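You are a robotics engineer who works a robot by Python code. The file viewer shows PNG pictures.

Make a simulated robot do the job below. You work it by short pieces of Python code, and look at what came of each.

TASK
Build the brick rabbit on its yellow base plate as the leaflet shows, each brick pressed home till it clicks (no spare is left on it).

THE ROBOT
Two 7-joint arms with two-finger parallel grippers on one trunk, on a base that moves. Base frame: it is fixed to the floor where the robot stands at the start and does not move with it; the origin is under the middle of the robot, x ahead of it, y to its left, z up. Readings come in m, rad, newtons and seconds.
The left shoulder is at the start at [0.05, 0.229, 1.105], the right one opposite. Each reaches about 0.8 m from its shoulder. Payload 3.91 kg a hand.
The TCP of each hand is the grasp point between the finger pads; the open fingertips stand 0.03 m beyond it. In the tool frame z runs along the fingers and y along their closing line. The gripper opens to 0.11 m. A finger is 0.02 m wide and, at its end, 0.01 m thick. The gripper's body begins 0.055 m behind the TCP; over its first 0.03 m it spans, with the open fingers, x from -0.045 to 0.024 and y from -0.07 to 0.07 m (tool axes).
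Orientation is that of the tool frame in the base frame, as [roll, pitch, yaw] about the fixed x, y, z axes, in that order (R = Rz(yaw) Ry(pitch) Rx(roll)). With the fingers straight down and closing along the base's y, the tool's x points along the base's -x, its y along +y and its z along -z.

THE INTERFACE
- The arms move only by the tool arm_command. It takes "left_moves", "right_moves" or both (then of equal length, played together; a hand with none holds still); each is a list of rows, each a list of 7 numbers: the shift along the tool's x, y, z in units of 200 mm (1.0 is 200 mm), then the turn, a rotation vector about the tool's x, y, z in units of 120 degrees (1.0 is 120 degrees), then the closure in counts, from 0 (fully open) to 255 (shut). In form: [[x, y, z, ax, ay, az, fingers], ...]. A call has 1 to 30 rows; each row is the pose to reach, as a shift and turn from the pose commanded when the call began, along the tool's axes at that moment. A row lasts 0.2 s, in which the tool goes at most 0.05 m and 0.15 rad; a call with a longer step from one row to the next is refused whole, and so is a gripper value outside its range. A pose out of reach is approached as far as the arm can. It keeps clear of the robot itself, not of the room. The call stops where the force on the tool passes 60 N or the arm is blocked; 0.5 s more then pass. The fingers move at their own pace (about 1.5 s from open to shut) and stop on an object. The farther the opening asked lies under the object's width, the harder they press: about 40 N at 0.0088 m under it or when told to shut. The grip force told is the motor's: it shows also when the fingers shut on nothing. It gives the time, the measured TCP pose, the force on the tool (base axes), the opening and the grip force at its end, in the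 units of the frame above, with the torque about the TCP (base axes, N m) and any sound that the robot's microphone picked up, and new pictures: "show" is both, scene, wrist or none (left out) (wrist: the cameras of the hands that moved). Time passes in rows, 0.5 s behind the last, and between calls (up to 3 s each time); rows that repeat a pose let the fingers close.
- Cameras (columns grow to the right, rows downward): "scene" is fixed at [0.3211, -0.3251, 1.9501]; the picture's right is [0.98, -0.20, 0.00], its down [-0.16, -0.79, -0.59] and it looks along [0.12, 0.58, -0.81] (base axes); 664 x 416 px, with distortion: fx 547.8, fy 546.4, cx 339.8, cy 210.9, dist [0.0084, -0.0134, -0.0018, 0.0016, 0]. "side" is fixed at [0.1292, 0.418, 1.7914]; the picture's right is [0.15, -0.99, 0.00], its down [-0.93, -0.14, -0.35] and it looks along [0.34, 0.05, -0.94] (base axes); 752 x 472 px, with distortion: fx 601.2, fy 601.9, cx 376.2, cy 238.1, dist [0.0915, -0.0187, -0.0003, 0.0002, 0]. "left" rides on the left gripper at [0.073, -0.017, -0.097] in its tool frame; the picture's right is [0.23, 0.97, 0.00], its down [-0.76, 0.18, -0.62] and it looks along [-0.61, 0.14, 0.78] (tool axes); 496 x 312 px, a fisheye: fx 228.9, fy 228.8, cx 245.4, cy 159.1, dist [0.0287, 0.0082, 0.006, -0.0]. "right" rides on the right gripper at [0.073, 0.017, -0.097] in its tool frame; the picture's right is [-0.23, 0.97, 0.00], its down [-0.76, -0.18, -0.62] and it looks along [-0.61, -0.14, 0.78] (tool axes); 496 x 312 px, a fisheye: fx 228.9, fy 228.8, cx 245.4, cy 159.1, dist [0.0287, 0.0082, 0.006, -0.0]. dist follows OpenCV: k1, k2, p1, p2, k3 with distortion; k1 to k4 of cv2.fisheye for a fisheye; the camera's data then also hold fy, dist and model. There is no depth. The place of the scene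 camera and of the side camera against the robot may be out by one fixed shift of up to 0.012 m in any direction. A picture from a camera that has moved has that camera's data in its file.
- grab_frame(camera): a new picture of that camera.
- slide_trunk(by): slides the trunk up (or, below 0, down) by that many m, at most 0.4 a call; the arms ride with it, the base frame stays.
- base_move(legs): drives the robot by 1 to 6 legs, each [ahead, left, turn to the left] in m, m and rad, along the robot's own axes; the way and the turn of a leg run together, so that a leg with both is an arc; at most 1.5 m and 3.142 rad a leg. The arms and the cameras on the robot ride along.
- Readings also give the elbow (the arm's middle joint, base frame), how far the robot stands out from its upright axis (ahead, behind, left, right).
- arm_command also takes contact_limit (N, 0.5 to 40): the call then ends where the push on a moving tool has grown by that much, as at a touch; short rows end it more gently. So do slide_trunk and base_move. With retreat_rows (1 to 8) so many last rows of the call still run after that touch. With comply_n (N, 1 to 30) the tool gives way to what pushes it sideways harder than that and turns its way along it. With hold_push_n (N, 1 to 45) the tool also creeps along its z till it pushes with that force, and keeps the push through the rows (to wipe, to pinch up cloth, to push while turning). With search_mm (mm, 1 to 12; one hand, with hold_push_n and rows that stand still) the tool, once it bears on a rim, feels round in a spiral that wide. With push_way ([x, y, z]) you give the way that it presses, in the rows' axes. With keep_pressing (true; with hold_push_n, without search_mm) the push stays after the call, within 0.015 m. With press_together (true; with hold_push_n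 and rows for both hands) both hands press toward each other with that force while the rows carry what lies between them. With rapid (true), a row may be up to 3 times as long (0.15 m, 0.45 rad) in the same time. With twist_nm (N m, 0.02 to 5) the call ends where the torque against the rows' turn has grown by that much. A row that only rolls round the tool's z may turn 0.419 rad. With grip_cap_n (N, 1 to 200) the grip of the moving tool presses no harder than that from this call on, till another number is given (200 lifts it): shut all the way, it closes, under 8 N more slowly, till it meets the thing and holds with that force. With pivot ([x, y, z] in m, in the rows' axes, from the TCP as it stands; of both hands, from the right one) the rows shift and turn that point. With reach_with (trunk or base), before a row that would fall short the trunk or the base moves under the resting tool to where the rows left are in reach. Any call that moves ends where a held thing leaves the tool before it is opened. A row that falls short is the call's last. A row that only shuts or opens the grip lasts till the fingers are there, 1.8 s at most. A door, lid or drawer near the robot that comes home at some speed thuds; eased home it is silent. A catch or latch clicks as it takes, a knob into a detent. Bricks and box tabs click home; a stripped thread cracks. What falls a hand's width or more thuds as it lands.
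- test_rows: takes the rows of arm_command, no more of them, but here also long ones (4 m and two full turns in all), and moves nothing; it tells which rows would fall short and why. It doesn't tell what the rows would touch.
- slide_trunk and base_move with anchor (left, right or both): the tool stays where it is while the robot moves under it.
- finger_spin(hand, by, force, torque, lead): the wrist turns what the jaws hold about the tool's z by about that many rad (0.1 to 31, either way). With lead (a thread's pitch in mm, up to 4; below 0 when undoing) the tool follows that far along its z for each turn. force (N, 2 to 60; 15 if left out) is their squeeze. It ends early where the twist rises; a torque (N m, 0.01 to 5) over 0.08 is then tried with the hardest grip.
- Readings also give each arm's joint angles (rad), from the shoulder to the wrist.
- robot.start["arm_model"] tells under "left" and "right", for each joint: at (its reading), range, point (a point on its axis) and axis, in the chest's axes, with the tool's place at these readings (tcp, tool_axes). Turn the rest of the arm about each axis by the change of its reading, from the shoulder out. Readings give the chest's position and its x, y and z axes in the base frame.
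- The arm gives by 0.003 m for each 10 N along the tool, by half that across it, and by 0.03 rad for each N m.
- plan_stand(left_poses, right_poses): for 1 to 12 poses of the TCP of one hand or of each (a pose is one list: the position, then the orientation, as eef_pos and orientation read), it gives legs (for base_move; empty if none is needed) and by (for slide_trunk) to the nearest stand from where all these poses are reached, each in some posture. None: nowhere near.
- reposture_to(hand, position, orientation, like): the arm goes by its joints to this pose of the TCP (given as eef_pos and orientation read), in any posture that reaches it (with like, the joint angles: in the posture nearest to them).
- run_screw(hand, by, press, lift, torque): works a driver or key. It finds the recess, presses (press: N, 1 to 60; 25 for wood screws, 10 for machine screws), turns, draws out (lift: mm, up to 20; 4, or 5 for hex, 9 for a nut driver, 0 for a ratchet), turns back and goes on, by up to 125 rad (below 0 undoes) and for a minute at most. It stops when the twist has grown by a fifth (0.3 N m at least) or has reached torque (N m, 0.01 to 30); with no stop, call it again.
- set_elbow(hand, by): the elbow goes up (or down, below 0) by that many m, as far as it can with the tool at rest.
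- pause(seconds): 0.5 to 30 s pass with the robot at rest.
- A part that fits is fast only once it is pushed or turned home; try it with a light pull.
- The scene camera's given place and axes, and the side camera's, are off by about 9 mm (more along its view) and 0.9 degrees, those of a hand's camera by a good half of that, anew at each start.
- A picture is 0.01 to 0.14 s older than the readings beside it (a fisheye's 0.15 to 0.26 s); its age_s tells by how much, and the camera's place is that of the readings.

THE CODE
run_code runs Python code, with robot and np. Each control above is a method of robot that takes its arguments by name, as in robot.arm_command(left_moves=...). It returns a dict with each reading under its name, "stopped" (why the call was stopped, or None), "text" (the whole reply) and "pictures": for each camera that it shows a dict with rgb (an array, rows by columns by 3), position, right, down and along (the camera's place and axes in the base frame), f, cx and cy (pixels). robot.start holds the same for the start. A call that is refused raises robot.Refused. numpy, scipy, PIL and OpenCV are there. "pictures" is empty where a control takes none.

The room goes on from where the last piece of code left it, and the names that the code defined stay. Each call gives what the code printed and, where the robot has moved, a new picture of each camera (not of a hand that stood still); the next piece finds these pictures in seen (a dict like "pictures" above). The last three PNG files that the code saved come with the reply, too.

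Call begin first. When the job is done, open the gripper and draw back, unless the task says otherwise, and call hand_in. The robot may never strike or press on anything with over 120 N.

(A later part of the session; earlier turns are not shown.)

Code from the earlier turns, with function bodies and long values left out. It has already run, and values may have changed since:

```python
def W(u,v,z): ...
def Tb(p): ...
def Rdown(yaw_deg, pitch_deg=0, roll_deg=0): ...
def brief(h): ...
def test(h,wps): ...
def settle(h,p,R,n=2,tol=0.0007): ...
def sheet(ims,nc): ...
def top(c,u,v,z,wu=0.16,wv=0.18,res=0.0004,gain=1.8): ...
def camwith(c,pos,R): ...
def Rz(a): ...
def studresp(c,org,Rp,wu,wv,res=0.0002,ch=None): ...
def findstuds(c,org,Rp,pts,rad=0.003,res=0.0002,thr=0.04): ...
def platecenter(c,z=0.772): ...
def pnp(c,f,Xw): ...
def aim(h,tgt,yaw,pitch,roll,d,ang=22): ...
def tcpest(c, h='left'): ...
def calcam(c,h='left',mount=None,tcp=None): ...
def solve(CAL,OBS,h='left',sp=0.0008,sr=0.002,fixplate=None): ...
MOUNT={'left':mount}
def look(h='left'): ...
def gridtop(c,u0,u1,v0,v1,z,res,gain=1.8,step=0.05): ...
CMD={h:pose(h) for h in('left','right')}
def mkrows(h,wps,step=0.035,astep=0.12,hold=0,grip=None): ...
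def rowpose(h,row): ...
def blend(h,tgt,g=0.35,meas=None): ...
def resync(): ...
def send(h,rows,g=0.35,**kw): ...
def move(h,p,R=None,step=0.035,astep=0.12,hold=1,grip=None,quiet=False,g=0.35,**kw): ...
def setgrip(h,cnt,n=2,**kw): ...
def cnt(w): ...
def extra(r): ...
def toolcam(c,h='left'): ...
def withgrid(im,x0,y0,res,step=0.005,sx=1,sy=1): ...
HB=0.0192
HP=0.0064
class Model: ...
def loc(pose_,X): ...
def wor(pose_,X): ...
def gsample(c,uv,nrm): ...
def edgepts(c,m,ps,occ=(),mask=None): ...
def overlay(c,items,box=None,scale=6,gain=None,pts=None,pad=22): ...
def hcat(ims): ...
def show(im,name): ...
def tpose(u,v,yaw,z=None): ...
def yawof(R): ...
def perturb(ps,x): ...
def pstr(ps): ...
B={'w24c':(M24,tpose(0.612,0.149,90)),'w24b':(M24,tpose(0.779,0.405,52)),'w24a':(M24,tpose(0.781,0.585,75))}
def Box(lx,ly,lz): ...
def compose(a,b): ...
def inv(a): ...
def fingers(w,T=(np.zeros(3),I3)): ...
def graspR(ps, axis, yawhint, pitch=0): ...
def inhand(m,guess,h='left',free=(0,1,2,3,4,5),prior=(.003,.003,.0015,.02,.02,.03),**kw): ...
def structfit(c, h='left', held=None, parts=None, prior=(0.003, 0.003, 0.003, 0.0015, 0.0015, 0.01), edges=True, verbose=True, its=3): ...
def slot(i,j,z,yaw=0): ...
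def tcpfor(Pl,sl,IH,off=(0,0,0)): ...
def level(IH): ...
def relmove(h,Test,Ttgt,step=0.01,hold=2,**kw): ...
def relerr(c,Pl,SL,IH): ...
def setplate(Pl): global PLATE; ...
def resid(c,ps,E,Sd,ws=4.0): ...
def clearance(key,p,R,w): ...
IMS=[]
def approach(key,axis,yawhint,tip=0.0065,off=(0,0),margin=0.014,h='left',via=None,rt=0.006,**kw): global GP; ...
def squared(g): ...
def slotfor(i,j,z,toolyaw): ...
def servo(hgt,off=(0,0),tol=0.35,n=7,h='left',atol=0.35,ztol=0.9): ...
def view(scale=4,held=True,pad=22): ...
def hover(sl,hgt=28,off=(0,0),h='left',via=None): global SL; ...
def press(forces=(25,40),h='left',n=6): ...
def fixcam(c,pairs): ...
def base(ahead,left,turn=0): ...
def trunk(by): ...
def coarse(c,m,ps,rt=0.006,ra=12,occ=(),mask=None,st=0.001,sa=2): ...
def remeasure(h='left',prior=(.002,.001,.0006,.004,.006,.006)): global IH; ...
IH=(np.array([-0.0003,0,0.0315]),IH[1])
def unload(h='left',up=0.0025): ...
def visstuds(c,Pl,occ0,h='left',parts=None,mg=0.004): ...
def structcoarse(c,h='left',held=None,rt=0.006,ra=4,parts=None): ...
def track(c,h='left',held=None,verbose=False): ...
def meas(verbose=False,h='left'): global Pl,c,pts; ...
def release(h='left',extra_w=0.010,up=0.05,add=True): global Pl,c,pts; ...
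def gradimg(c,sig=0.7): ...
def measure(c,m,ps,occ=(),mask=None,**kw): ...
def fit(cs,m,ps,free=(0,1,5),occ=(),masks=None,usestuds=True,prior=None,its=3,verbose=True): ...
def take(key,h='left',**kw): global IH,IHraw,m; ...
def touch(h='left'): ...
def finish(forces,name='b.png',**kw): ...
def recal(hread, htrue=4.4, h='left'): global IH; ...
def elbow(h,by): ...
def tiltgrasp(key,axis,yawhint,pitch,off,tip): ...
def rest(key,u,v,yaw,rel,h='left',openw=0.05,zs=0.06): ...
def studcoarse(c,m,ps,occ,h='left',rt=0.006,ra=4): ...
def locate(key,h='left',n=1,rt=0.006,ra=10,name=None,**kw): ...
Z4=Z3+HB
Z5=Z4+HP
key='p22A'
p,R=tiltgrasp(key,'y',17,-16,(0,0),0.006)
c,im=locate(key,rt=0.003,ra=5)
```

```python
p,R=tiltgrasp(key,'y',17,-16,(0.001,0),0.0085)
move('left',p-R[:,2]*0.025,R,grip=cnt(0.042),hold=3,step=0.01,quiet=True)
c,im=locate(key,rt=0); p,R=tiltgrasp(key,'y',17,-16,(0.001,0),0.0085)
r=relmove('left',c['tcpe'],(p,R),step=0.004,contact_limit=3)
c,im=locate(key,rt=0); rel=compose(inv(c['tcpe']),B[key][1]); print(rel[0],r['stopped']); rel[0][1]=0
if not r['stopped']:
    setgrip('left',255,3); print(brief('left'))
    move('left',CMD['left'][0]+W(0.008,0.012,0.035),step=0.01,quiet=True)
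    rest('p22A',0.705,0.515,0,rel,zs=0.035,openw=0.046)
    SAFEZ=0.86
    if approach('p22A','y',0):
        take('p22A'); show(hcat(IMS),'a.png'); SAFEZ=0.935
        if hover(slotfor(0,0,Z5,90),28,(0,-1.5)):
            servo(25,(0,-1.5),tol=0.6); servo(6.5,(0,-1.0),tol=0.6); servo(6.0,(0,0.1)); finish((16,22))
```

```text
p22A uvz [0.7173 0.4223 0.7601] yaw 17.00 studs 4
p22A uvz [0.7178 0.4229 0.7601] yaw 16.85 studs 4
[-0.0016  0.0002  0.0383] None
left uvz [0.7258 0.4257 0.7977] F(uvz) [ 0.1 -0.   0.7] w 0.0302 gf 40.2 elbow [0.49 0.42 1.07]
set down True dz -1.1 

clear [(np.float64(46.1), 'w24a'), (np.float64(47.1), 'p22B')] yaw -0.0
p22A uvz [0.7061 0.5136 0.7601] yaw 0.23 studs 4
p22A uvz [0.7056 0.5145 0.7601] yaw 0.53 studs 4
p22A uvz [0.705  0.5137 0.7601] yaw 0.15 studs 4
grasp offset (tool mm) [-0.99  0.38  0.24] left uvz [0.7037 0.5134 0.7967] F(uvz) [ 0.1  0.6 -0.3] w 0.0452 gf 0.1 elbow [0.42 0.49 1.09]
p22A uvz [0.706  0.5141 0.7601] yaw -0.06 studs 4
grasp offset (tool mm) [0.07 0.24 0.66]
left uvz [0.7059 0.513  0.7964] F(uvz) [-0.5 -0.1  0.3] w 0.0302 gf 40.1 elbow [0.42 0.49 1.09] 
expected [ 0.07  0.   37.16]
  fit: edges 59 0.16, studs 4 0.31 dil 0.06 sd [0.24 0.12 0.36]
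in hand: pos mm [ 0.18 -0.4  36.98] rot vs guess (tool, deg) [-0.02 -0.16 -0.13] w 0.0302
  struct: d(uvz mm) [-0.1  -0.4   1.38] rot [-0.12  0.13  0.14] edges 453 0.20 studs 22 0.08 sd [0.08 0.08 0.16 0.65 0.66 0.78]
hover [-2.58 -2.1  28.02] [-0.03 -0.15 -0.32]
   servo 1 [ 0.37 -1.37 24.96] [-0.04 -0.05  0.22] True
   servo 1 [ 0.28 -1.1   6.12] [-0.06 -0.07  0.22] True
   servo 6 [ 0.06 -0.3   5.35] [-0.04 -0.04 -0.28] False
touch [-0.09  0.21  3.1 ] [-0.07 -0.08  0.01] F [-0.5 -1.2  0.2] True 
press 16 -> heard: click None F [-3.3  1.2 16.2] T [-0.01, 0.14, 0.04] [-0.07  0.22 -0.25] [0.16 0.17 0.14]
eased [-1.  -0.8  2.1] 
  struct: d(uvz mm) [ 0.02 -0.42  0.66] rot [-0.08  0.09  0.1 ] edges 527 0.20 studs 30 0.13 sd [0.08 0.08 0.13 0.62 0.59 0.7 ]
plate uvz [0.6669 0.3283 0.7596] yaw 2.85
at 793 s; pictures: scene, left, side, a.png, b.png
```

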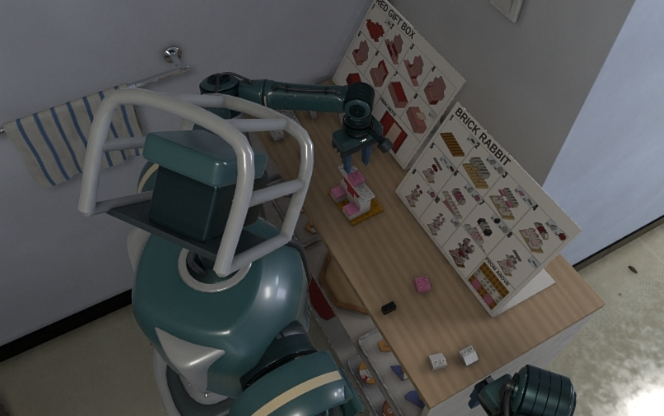

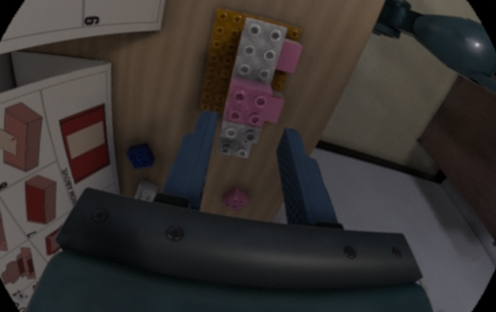

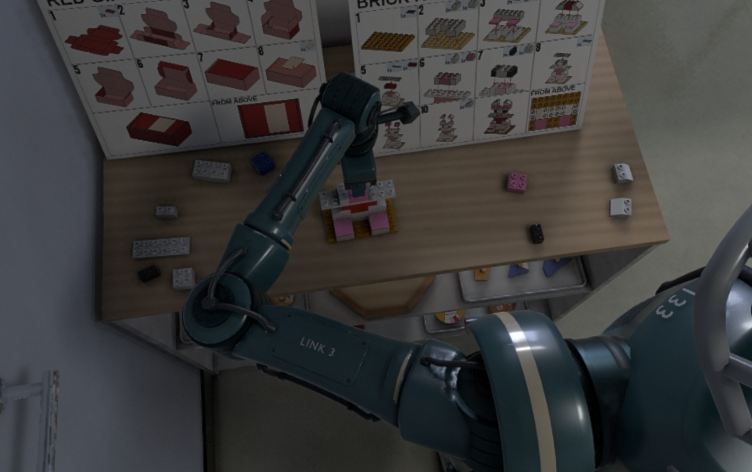

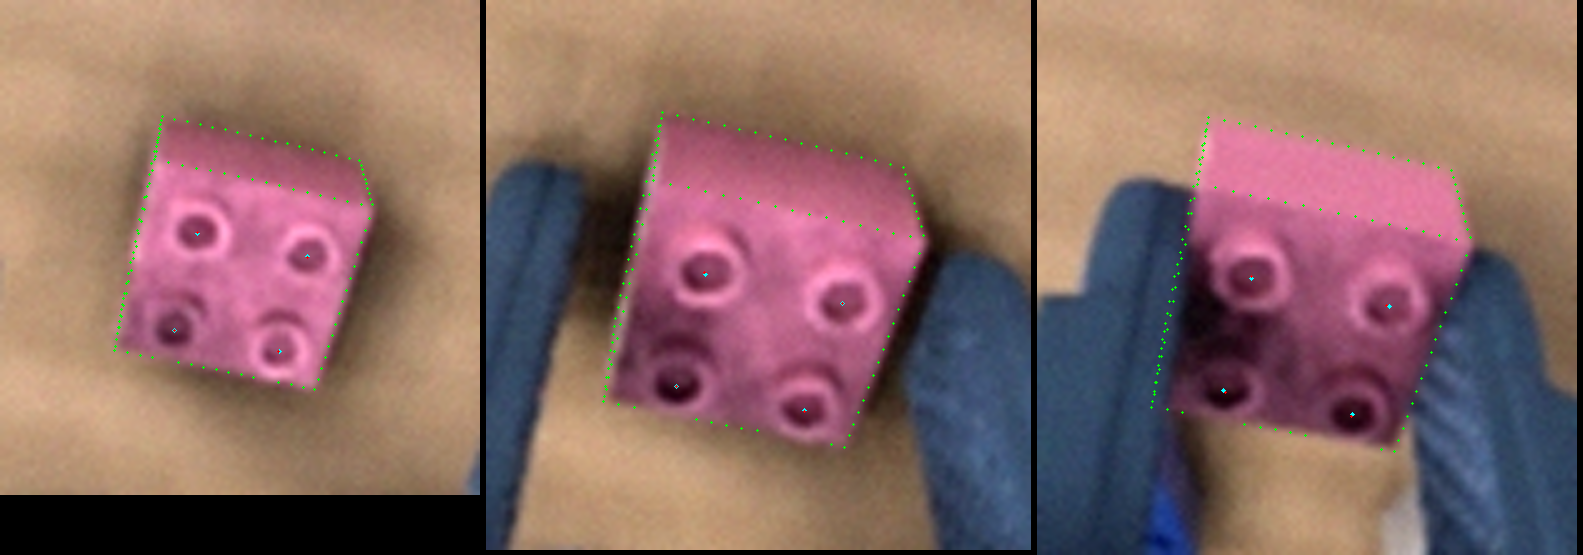

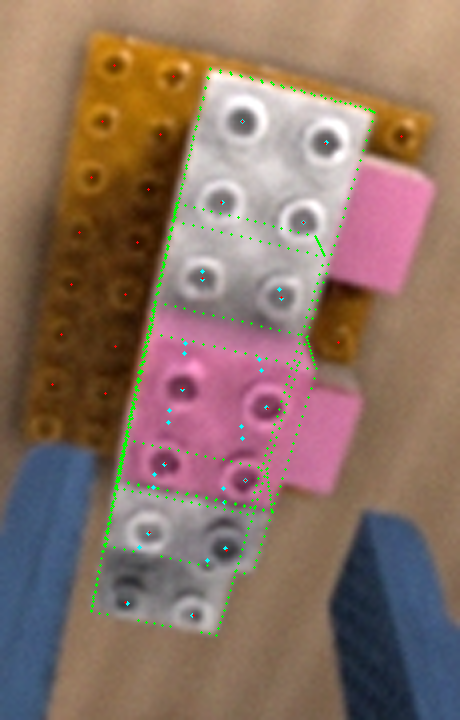

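```python
move('left',W(0.72,0.34,0.98),Rdown(30),quiet=True)
base(0,0.115); trunk(-0.035); print(brief('left'))
move('left',W(0.74,0.54,0.92),Rdown(0))
SAFEZ=0.86
if approach('w12A','x',-8,off=(0,0.0038)):
    take('w12A')
show(hcat(IMS),'a.png')
```

```text
base None  [0.2198 0.1207] -0.5
trunk None  1.1556
left uvz [0.7205 0.4551 0.945 ] F(uvz) [ 0.1 -0.8  0.6] w 0.0414 gf 0.0 elbow [0.45 0.59 1.09]
left uvz [0.7411 0.5414 0.9208] F(uvz) [ 0.3 -0.1  0.3] w 0.0414 gf 0.1 elbow [0.44 0.6  1.09] err 1.9mm 0.25deg stopped: None 
clear [(np.float64(32.0), 'pl26'), (np.float64(63.7), 'w24a')] yaw -8.5
w12A uvz [0.7115 0.6705 0.7601] yaw 81.07 studs 2
w12A uvz [0.7118 0.6712 0.7601] yaw 81.21 studs 2
w12A uvz [0.7129 0.6713 0.7601] yaw 80.72 studs 2
grasp offset (tool mm) [0.08 1.42 0.91] left uvz [0.7082 0.6708 0.7978] F(uvz) [-0.3 -0.1  0.2] w 0.0454 gf 0.0 elbow [0.42 0.6  1.06]
w12A uvz [0.7131 0.6705 0.7601] yaw 81.62 studs 2
grasp offset (tool mm) [-0.22 -0.67 -0.36]
left uvz [0.7086 0.6717 0.797 ] F(uvz) [ 0.5  0.7 -0.3] w 0.0300 gf 39.6 elbow [0.42 0.61 1.07] 
expected [-3.86  0.   36.15]
  fit: edges 37 0.43, studs 2 0.19 dil -0.02 sd [0.15 0.31 0.43]
in hand: pos mm [-4.23 -0.31 36.23] rot vs guess (tool, deg) [ 0.11  0.21 -0.17] w 0.0300
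at 810 s; pictures: scene, right, left, side, a.png
```

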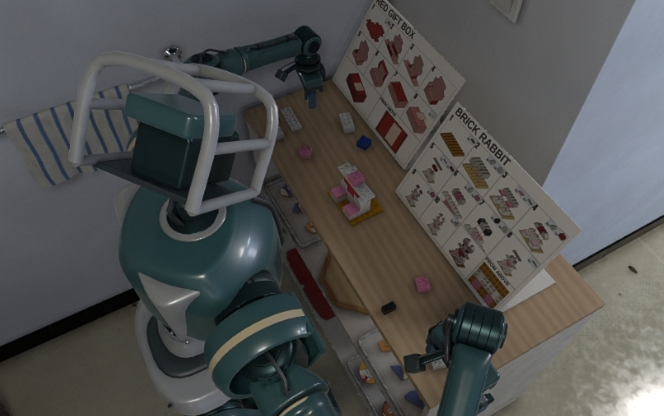

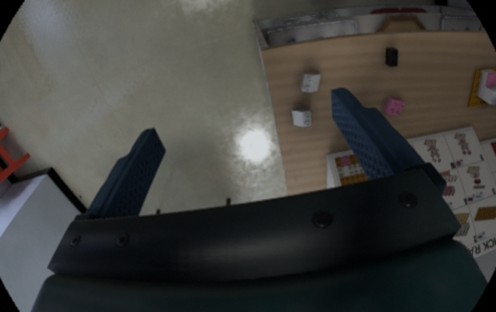

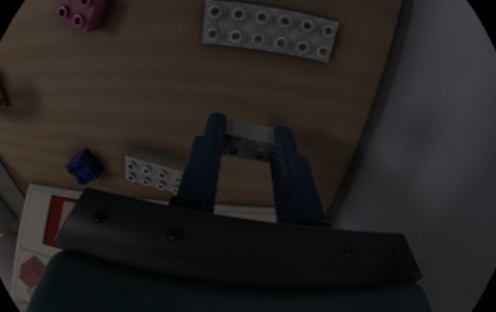

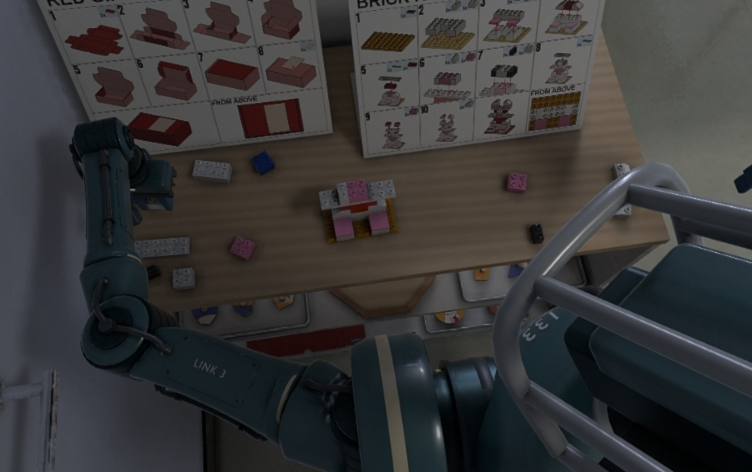

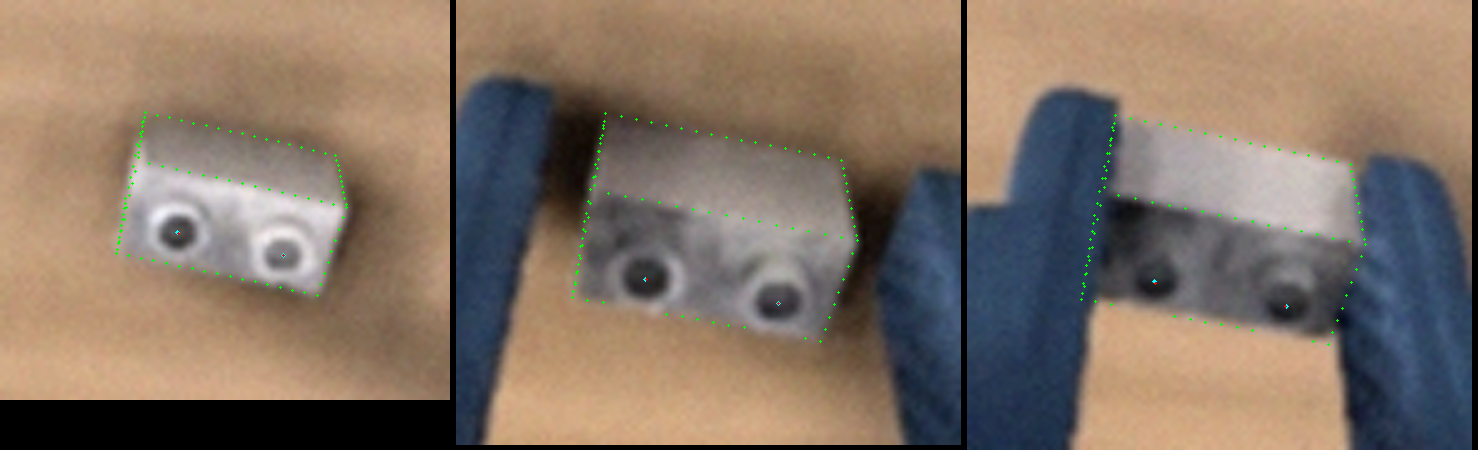

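```python
move('left',W(0.73,0.56,0.90),quiet=True)
move('left',W(0.72,0.46,0.95),Rdown(30),quiet=True)
trunk(0.045); base(0,-0.06); SAFEZ=0.94
if hover(slotfor(0,-1.5,Z5,90),28,(0,-1.5)):
    servo(25,(0,-1.5),tol=0.6); servo(6.5,(0,-1.0),tol=0.6); servo(6.0,(0,0.2)); finish((12,18))
```

```text
trunk None  1.1973
base None  [0.219  0.0606] -0.2
  struct: d(uvz mm) [0.24 0.05 0.38] rot [ 0.02  0.08 -0.06] edges 354 0.20 studs 22 0.09 sd [0.09 0.1  0.15 0.75 0.69 0.86]
hover [ 0.31 -0.51 27.12] [-0.16  0.08 -0.21]
   servo 1 [ 0.21 -1.92 24.78] [-0.18  0.09  0.34] True
   servo 2 [-0.02 -1.23  7.04] [ 0.11 -0.02  0.04] True
   servo 6 [0.6  0.62 5.97] [0.17 0.   0.09] False
touch [0.58 0.67 3.6 ] [ 0.15 -0.    0.06] F [-1.2 -0.5 -0.3] True 
press 12 -> heard: click None F [-2.   0.6 11.9] T [0.02, 0.16, -0.02] [-0.08  0.81 -0.64] [ 0.13 -0.08 -0.07]
eased [0.2 0.2 2.1] 
  struct: d(uvz mm) [0.18 0.04 0.32] rot [-0.08  0.01  0.09] edges 482 0.18 studs 28 0.09 sd [0.09 0.1  0.14 0.68 0.62 0.8 ]
plate uvz [0.6674 0.329  0.7596] yaw 2.88
at 841 s; pictures: scene, right, left, side, b.png
```

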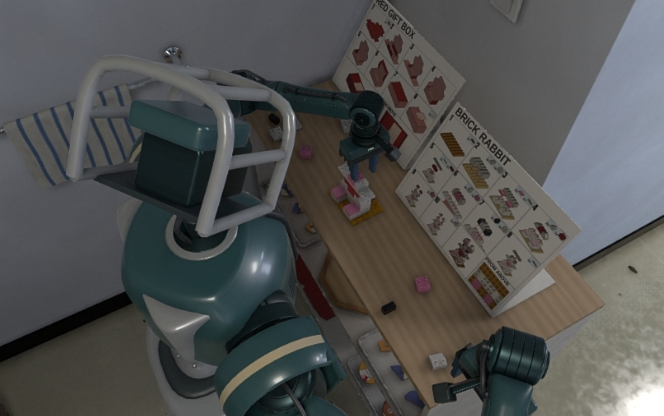

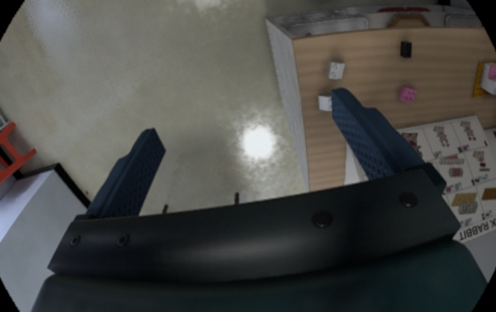

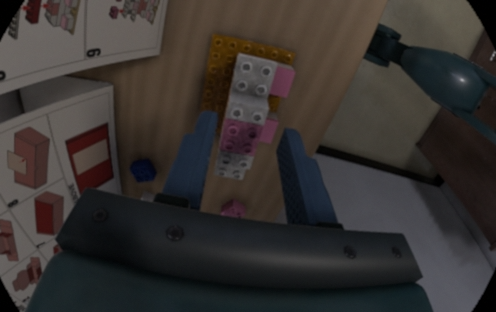

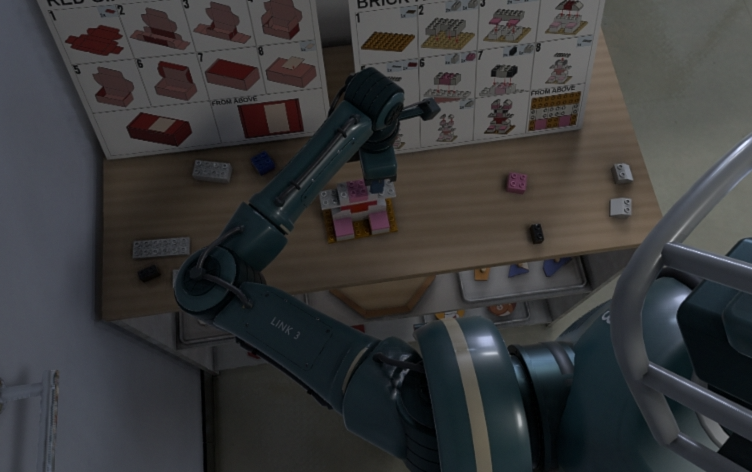

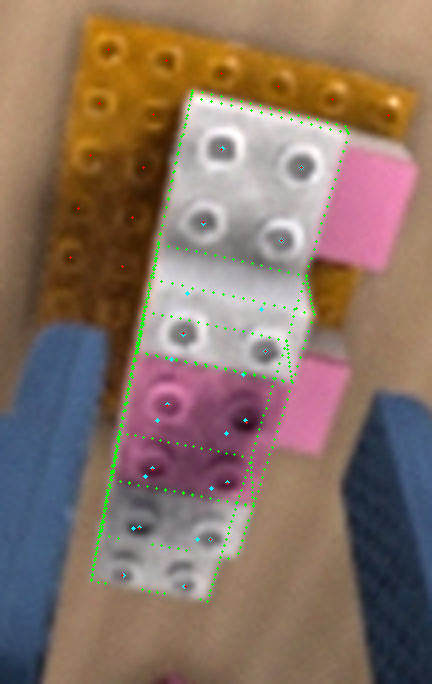

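```python
Z6=Z5+HB; SAFEZ=0.94
if approach('blackB','x',90,via=(W(0.62,0.12,0.94),Rdown(90))):
    take('blackB'); show(hcat(IMS),'a.png')
    IH[0][0]+=0.0003; IH[0][2]-=0.0004
    if hover(slotfor(0,1.5,Z6,90),22,via=(W(0.62,0.14,0.94),Rdown(90))):
        servo(12,tol=0.6); servo(6.0); finish((12,18))
else: show(hcat(IMS),'a.png')
```

```text
clear [(np.float64(45.0), 'p22C'), (np.float64(124.9), 'slopeC')] yaw 90.0
blackB uvz [0.581  0.0189 0.7601] yaw 0.14 studs 1
blackB uvz [0.5801 0.0191 0.7601] yaw 0.24 studs 1
blackB uvz [0.58   0.0194 0.7601] yaw -1.01 studs 1
grasp offset (tool mm) [-1.1   0.47  0.97] left uvz [0.5808 0.0179 0.7969] F(uvz) [-0.2  0.7 -0.3] w 0.0454 gf 0.0 elbow [0.49 0.3  0.98]
blackB uvz [0.5806 0.019  0.7601] yaw -0.63 studs 1
grasp offset (tool mm) [-0.49  1.02  0.49]
left uvz [0.5818 0.0186 0.797 ] F(uvz) [ 0.2 -0.5 -0.5] w 0.0303 gf 39.6 elbow [0.49 0.31 0.98] 
expected [-0.32  0.   36.99]
  fit: edges 39 0.15, studs 1 0.23 dil -0.13 sd [0.16 0.29 0.46]
in hand: pos mm [-0.4   0.13 37.  ] rot vs guess (tool, deg) [ 0.06  0.13 -0.12] w 0.0303
  struct: d(uvz mm) [ 0.12 -0.23  1.34] rot [-0.06 -0.02  0.1 ] edges 361 0.19 studs 23 0.11 sd [0.09 0.07 0.19 0.59 0.62 0.83]
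hover [ 2.3  -0.25 21.71] [-0.1  -0.09 -0.22]
   servo 2 [-0.45 -0.05 11.74] [0.07 0.23 0.21] True
   servo 1 [-0.27 -0.02  5.87] [0.07 0.27 0.17] True
touch [-0.23  0.32  3.22] [0.06 0.25 0.3 ] F [ 0.3 -0.4  0.4] True 
press 12 -> heard: click None F [-2.5  0.8 13.1] T [-0.03, 0.09, 0.01] [-0.14  0.3   0.48] [0.07 0.11 0.32]
eased [-0.4  0.2  2.1] 
  struct: d(uvz mm) [0.28 0.04 0.71] rot [-0.02  0.08 -0.12] edges 458 0.20 studs 26 0.10 sd [0.09 0.09 0.17 0.61 0.59 0.79]
plate uvz [0.6668 0.3289 0.7596] yaw 2.79
at 874 s; pictures: scene, left, side, a.png, b.png
```

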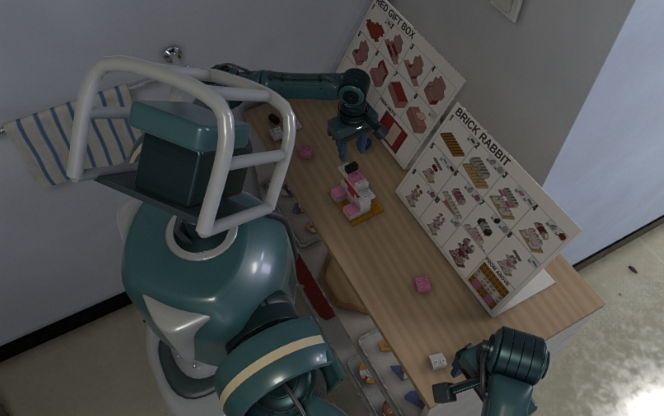

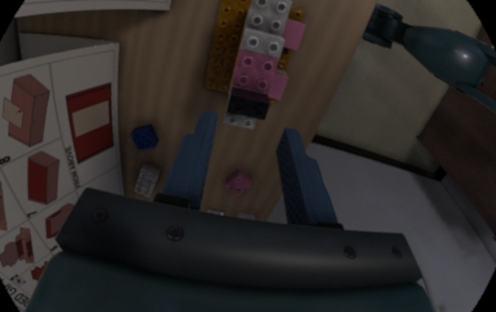

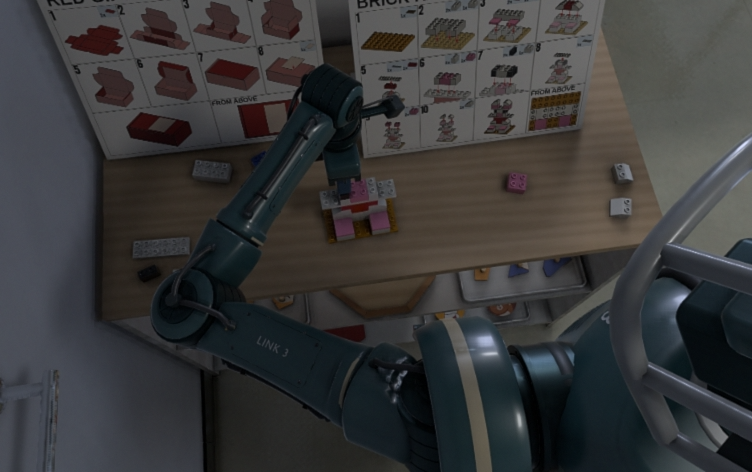

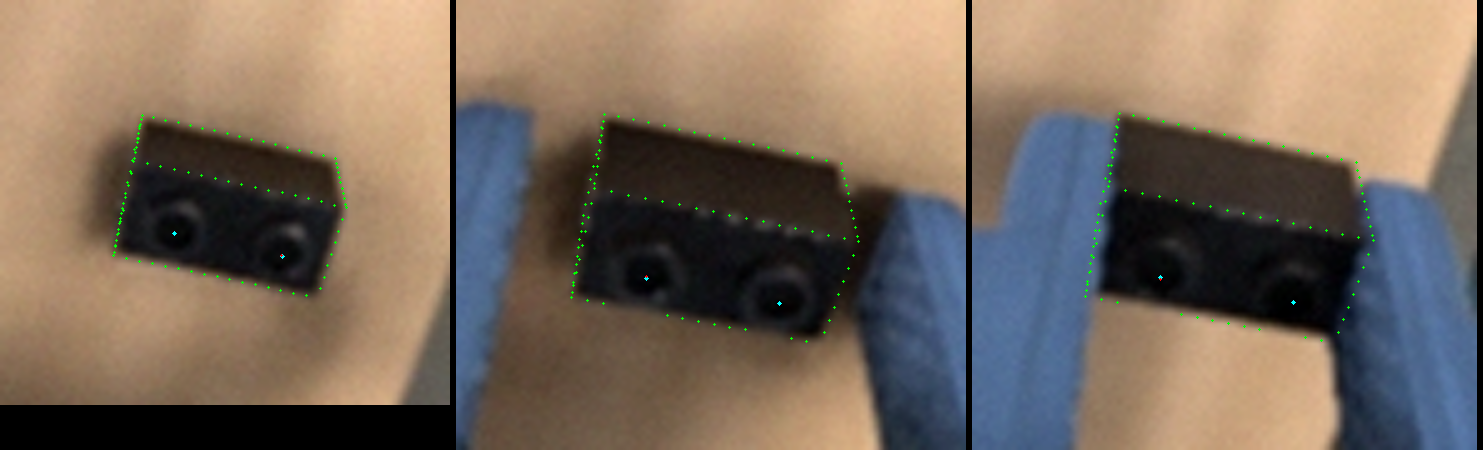

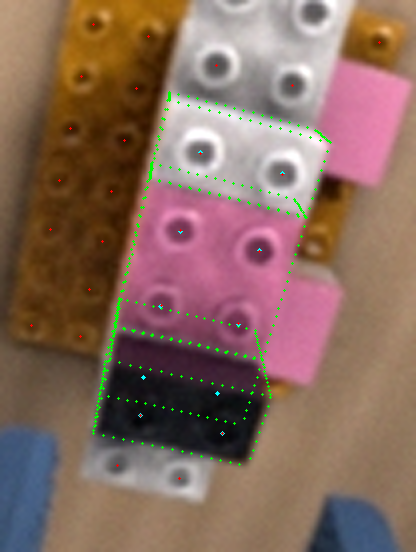

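```python
move('left',W(0.68,0.48,0.96),Rdown(89),quiet=True); print(brief('left'))
SAFEZ=0.86
move('left',W(0.64,0.60,0.88),Rdown(89))
if approach('w22B','x',89):
    take('w22B'); show(hcat(IMS),'a.png'); SAFEZ=0.96
    move('left',W(0.65,0.58,0.88),quiet=True); move('left',W(0.68,0.48,0.96),quiet=True); print(brief('left'))
    if hover(slotfor(0,0,Z6,90),28,(0,-1.5)):
        servo(25,(0,-1.5),tol=0.6); servo(6.5,(0,-1.0),tol=0.6); servo(6.0,(0,0.1)); finish((16,22))
else: show(hcat(IMS),'a.png')
```

```text
left uvz [0.6805 0.4811 0.9581] F(uvz) [-0.2  0.2  0.2] w 0.0412 gf 0.1 elbow [0.39 0.56 1.12]
left uvz [0.6407 0.6001 0.8797] F(uvz) [-0.1  0.2  0.2] w 0.0412 gf 0.1 elbow [0.35 0.58 1.13] err 0.8mm 0.29deg stopped: None 
clear [(np.float64(12.2), 'pl26'), (np.float64(31.6), 'blackA')] yaw 89.0
w22B uvz [0.5833 0.6455 0.7601] yaw -0.99 studs 4
w22B uvz [0.5833 0.6457 0.7601] yaw -0.81 studs 4
w22B uvz [0.5837 0.645  0.7601] yaw -1.18 studs 4
grasp offset (tool mm) [ 0.12  0.97 -1.16] left uvz [0.5844 0.6454 0.7951] F(uvz) [-0.2  1.   0. ] w 0.0453 gf 0.1 elbow [0.33 0.59 1.13]
w22B uvz [0.5838 0.6448 0.7601] yaw -1.13 studs 4
grasp offset (tool mm) [ 0.43 -0.34 -0.53]
left uvz [0.5834 0.6455 0.7957] F(uvz) [-0.9  0.5 -0.1] w 0.0303 gf 39.9 elbow [0.33 0.59 1.13] 
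expected [ 0.22  0.   35.97]
  fit: edges 57 0.05, studs 4 0.17 dil -0.03 sd [0.12 0.22 0.33]
in hand: pos mm [-0.03 -0.28 36.29] rot vs guess (tool, deg) [ 0.05 -0.21  0.18] w 0.0303
left uvz [0.6813 0.4795 0.9588] F(uvz) [ 0.4  0.7 -0.1] w 0.0303 gf 40.0 elbow [0.39 0.56 1.12]
  struct: d(uvz mm) [ 0.14 -0.25  0.9 ] rot [0.02 0.08 0.09] edges 408 0.17 studs 21 0.08 sd [0.11 0.09 0.21 0.65 0.72 0.96]
hover [-0.31 -1.3  26.61] [ 0.16 -0.07  0.11]
   servo 1 [-0.25 -1.17 25.72] [ 0.14 -0.05  0.08] True
   servo 3 [-0.37 -1.15  6.24] [-0.3   0.21 -0.3 ] True
   servo 3 [ 0.22 -0.22  6.14] [ 0.11 -0.    0.19] True
touch [-0.02  0.22  3.14] [ 0.14 -0.01 -0.1 ] F [-0.4 -0.5 -0.5] True 
press 16 -> heard: click None F [-3.6  1.5 16.8] T [-0.07, 0.19, 0.02] [ 0.03  0.13 -0.01] [-0.05 -0.34 -0.13]
eased [-0.2  1.   2.3] 
  struct: d(uvz mm) [ 0.18 -0.25  0.88] rot [-0.05  0.16  0.01] edges 501 0.18 studs 30 0.17 sd [0.08 0.09 0.16 0.59 0.56 0.78]
plate uvz [0.667  0.3272 0.7596] yaw 3.05
at 913 s; pictures: scene, left, side, a.png, b.png
```

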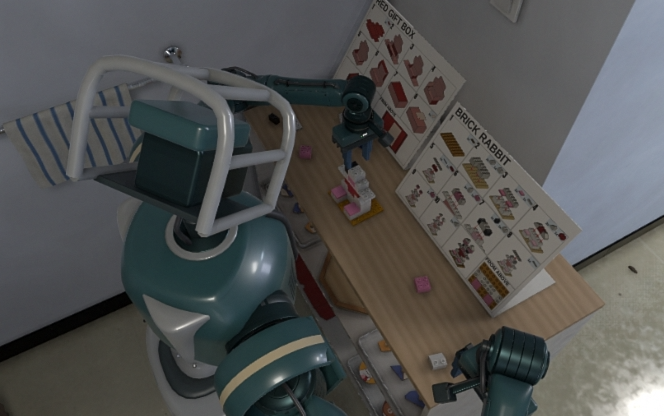

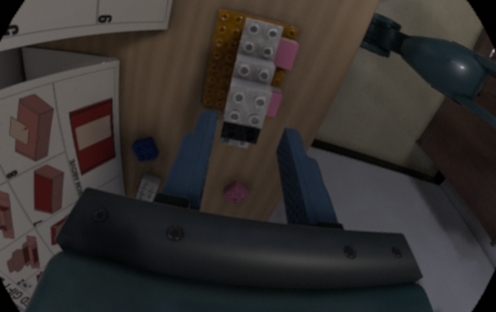

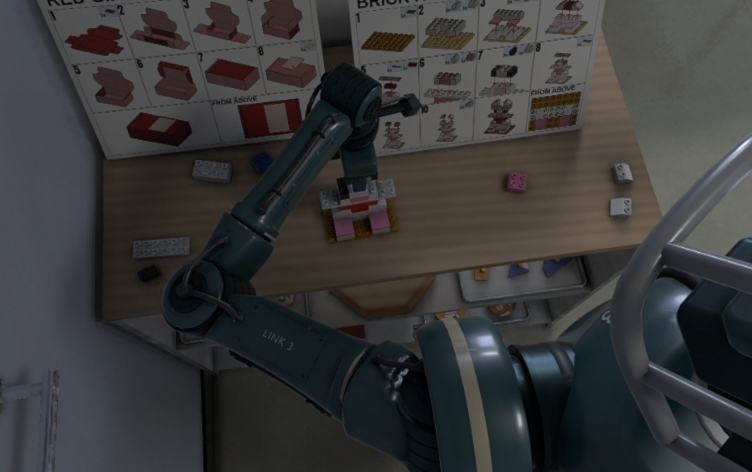

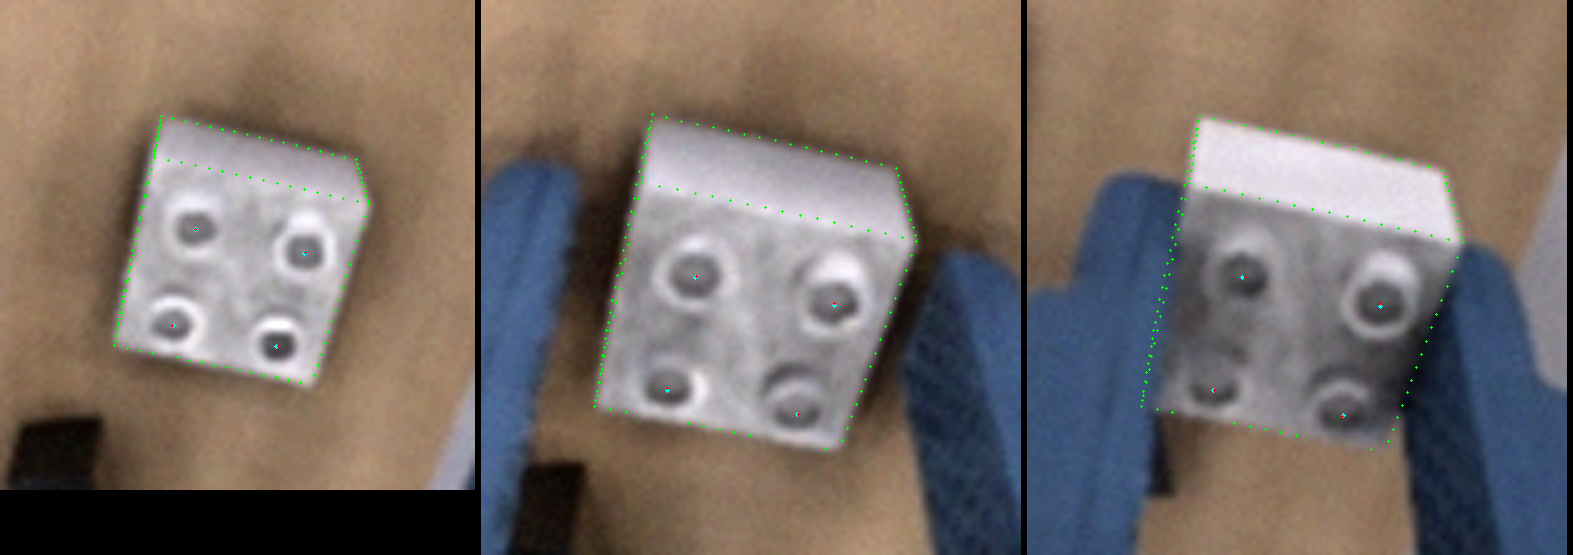

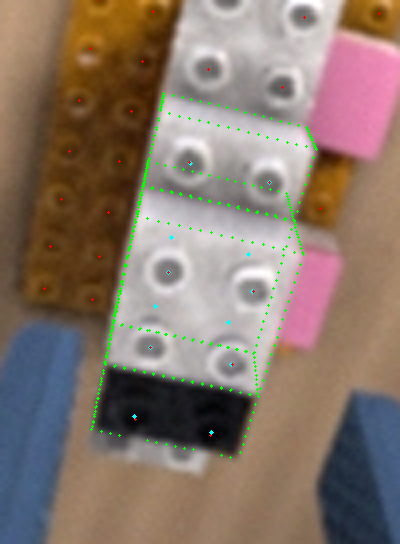

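```python
key='blackA'
move('left',W(0.68,0.48,0.96),Rdown(95),quiet=True)
p,R=tiltgrasp(key,'y',107,10,(0,0),0.006); print(Tb(p),test('left',[(W(0.63,0.62,0.87),R),(p-R[:,2]*0.045,R),(p,R)]))
move('left',W(0.63,0.62,0.87),R,grip=cnt(0.05))
move('left',p-R[:,2]*0.045,R,hold=3)
c,im=locate(key,rt=0.007,ra=8,usestuds=False)
p,R=tiltgrasp(key,'y',107,10,(0,0),0.006); print(clearance(key,p+R[:,2]*0.03,R,0.026))
show(im,'a.png')
```

```text
[0.602  0.699  0.7956] every row is in reach
left uvz [0.6292 0.6209 0.8693] F(uvz) [ 0.8 -0.4 -0.6] w 0.0502 gf 0.0 elbow [0.35 0.58 1.13] err 1.4mm 0.21deg stopped: None 
left uvz [0.6063 0.6917 0.8401] F(uvz) [ 0.2 -0.1  0.2] w 0.0502 gf 0.1 elbow [0.34 0.58 1.12] err 2.0mm 0.21deg stopped: None 
blackA uvz [0.6017 0.7036 0.7601] yaw 107.93 studs 0
[(np.float64(4.5), 'pl26'), (np.float64(128.7), 'p22B')]
at 917 s; pictures: scene, left, side, a.png
```

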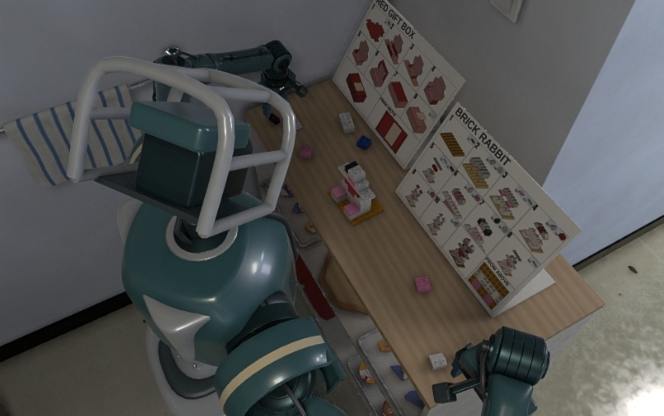

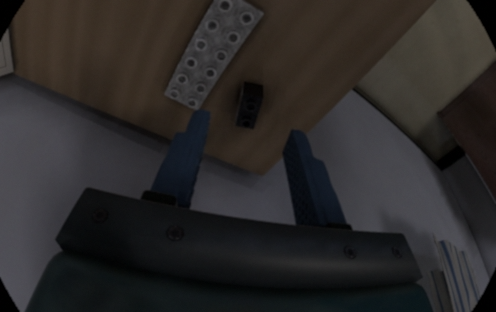

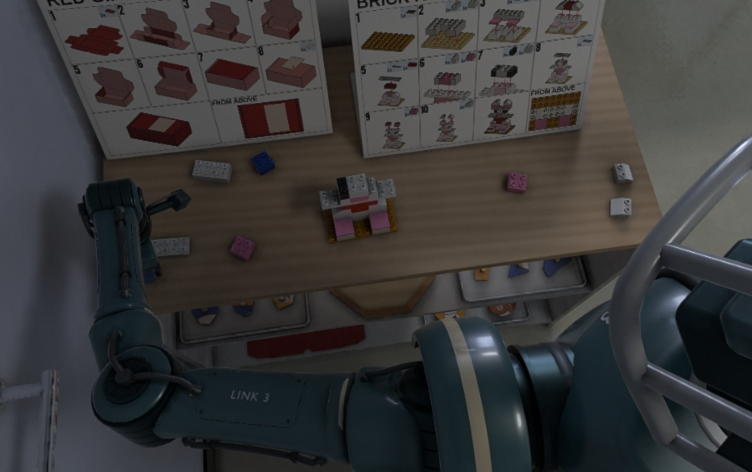

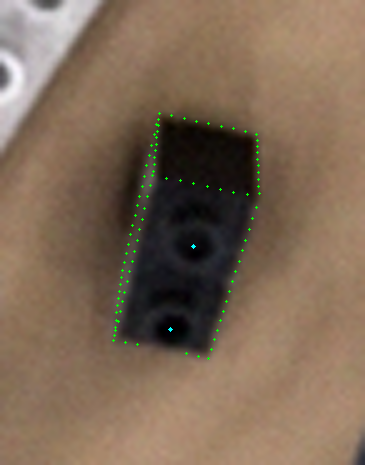

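```python
p,R=tiltgrasp(key,'y',107,10,(0,0),0.009)
move('left',p-R[:,2]*0.025,R,grip=cnt(0.027),hold=4,step=0.01,quiet=True)
c,im=locate(key,rt=0.002,ra=4,usestuds=False); p,R=tiltgrasp(key,'y',107,10,(0,0),0.009)
r=relmove('left',c['tcpe'],(p,R),step=0.004,contact_limit=3)
rel=compose(inv((p,R)),B[key][1])
if not r['stopped']:
    setgrip('left',255,3); print(brief('left'))
    move('left',CMD['left'][0]+W(0,-0.01,0.04),step=0.012,quiet=True)
    move('left',W(0.61,0.62,0.85),quiet=True)
    rest(key,0.60,0.605,0,rel,zs=0.045,openw=0.03); print(brief('left'))
    SAFEZ=0.85
    if approach(key,'x',90,off=(0,-0.0038)):
        take(key); show(hcat(IMS),'a.png'); SAFEZ=0.96
        IH[0][0]+=0.0004
        move('left',W(0.65,0.56,0.89),quiet=True); move('left',W(0.68,0.48,0.96),quiet=True); print(brief('left'))
        if IH[0][0]<-0.0025 and hover(slotfor(0,-1.5,Z6,90),28,(0,-1.5)):
            servo(25,(0,-1.5),tol=0.6); servo(6.5,(0,-1.0),tol=0.6); servo(6.0,(0,0.1)); finish((12,18))
    else: show(hcat(IMS),'a.png')
```

```text
blackA uvz [0.6026 0.7032 0.7601] yaw 107.57 studs 0
left uvz [0.6046 0.6983 0.799 ] F(uvz) [0.  0.4 0.8] w 0.0141 gf 40.0 elbow [0.35 0.58 1.1 ]
set down True dz 1.3 

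left uvz [0.5852 0.6055 0.8478] F(uvz) [ 0.7 -0.2  0. ] w 0.0302 gf 0.0 elbow [0.29 0.6  1.19]
clear [(np.float64(25.8), 'pl26'), (np.float64(27.2), 'p22B')] yaw 90.0
blackA uvz [0.6016 0.6052 0.7601] yaw -0.03 studs 2
blackA uvz [0.6019 0.6047 0.7601] yaw -0.22 studs 1
blackA uvz [0.6008 0.6052 0.7601] yaw 0.16 studs 0
grasp offset (tool mm) [-0.81  0.34 -0.07] left uvz [0.6008 0.6011 0.796 ] F(uvz) [0.6 0.9 1. ] w 0.0453 gf 0.0 elbow [0.33 0.58 1.12]
blackA uvz [0.6016 0.6045 0.7601] yaw -0.30 studs 1
grasp offset (tool mm) [ 0.57  0.27 -1.  ]
left uvz [0.6024 0.6012 0.7952] F(uvz) [ 0.8 -0.4  0.8] w 0.0305 gf 39.6 elbow [0.33 0.58 1.12] 
expected [-3.35  0.   35.49]
  fit: edges 37 0.12, studs 0 0.00 dil -0.16 sd [2.   0.3  0.46]
in hand: pos mm [-3.54  0.   35.75] rot vs guess (tool, deg) [-0.02 -0.04  0.05] w 0.0305
left uvz [0.6794 0.4799 0.9601] F(uvz) [ 0.5 -0.2 -0.1] w 0.0304 gf 40.2 elbow [0.39 0.56 1.12]
  struct: d(uvz mm) [ 0.41 -0.23  0.84] rot [ 0.07  0.03 -0.04] edges 387 0.18 studs 19 0.15 sd [0.12 0.12 0.2  0.79 0.77 1.08]
hover [ 1.05 -3.36 26.99] [-0.18 -0.39  0.15]
   servo 1 [-0.19 -1.52 25.24] [0.12 0.05 0.12] True
   servo 2 [ 0.23 -1.42  7.04] [0.18 0.07 0.1 ] True
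   servo 1 [-0.08 -0.01  6.05] [0.2  0.05 0.12] True
touch [-0.96 -0.69  3.77] [ 0.01 -0.03 -0.01] F [ 0.5  0.1 -0.3] True 
press 12 ->  None F [-2.3 -0.1 11.4] T [0.06, 0.16, 0.04] [-0.84 -0.64  3.83] [ 0.11 -0.06  0.02]
press 18 ->  None F [-2.6  0.4 17.7] T [0.05, 0.29, 0.02] [-0.81 -0.6   3.71] [ 0.16 -0.08 -0.03]
at 966 s; pictures: scene, left, side, a.png, b.png
```

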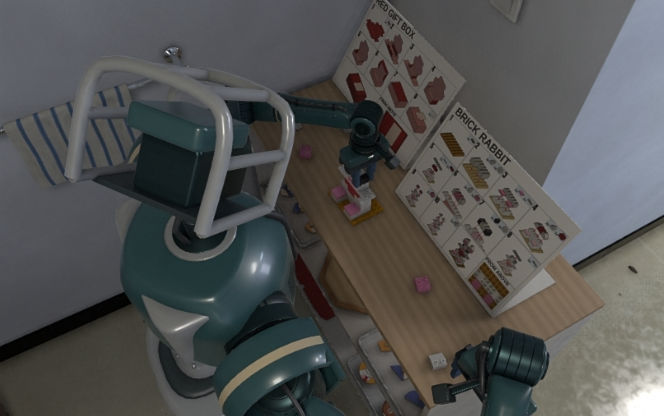

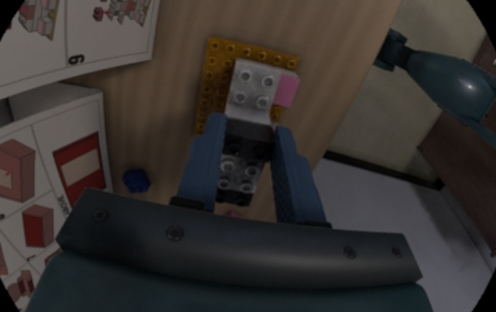

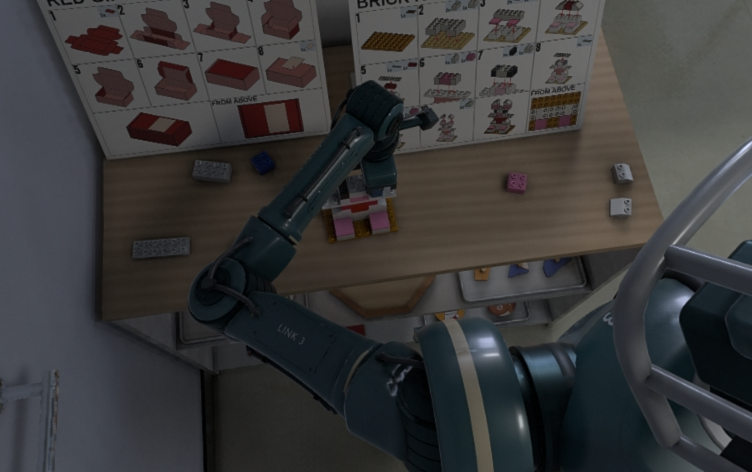

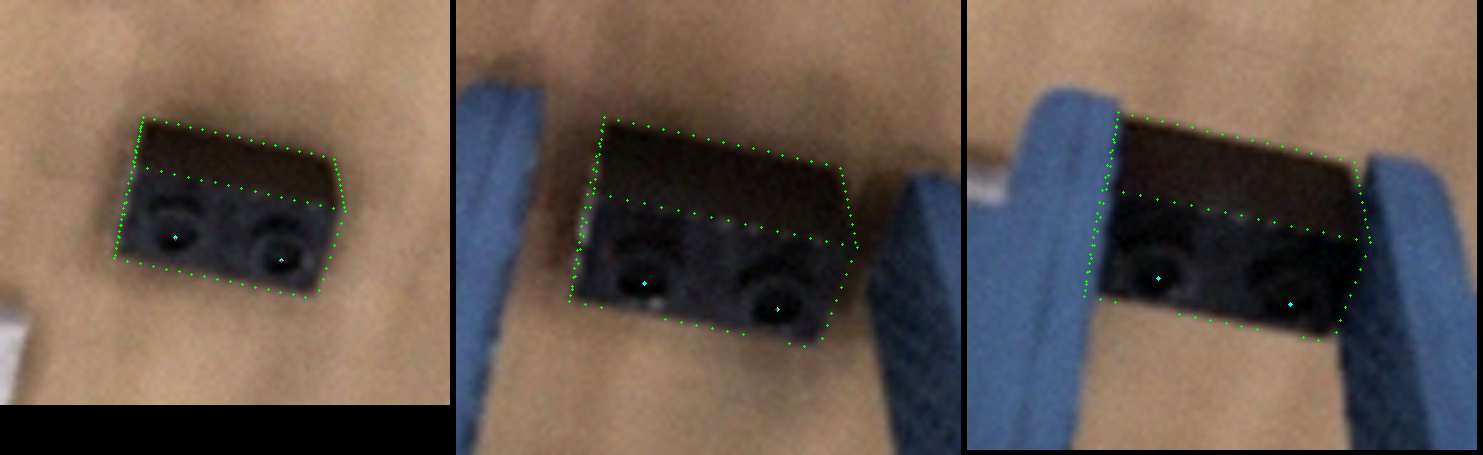

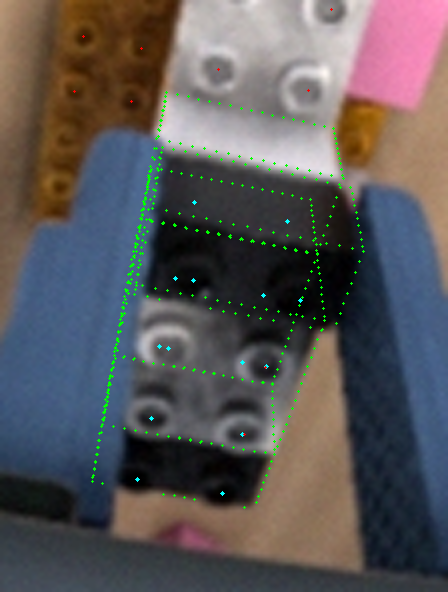

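```python
unload(up=0.002)
servo(5.0,(0,0.35),tol=0.35,ztol=0.8)
finish((12,18))
```

```text
servo 6 [-0.48  0.1   4.82] [-0.03 -0.04  0.02] False
touch [-0.2   0.13  2.6 ] [ 0.03 -0.01  0.06] F [ 0.1  0.2 -0.2] True 
press 12 -> heard: click None F [-1.7  1.1 12.6] T [-0.01, 0.12, 0.03] [-0.3   0.3  -0.51] [-0.06 -0.17  0.06]
eased [0.1 0.5 2.2] 
  struct: d(uvz mm) [-0.15 -0.32  1.12] rot [0.07 0.06 0.46] edges 493 0.18 studs 22 0.18 sd [0.1  0.13 0.18 0.74 0.65 0.97]
plate uvz [0.6678 0.3282 0.7596] yaw 2.96
at 985 s; pictures: scene, left, side, b.png
```

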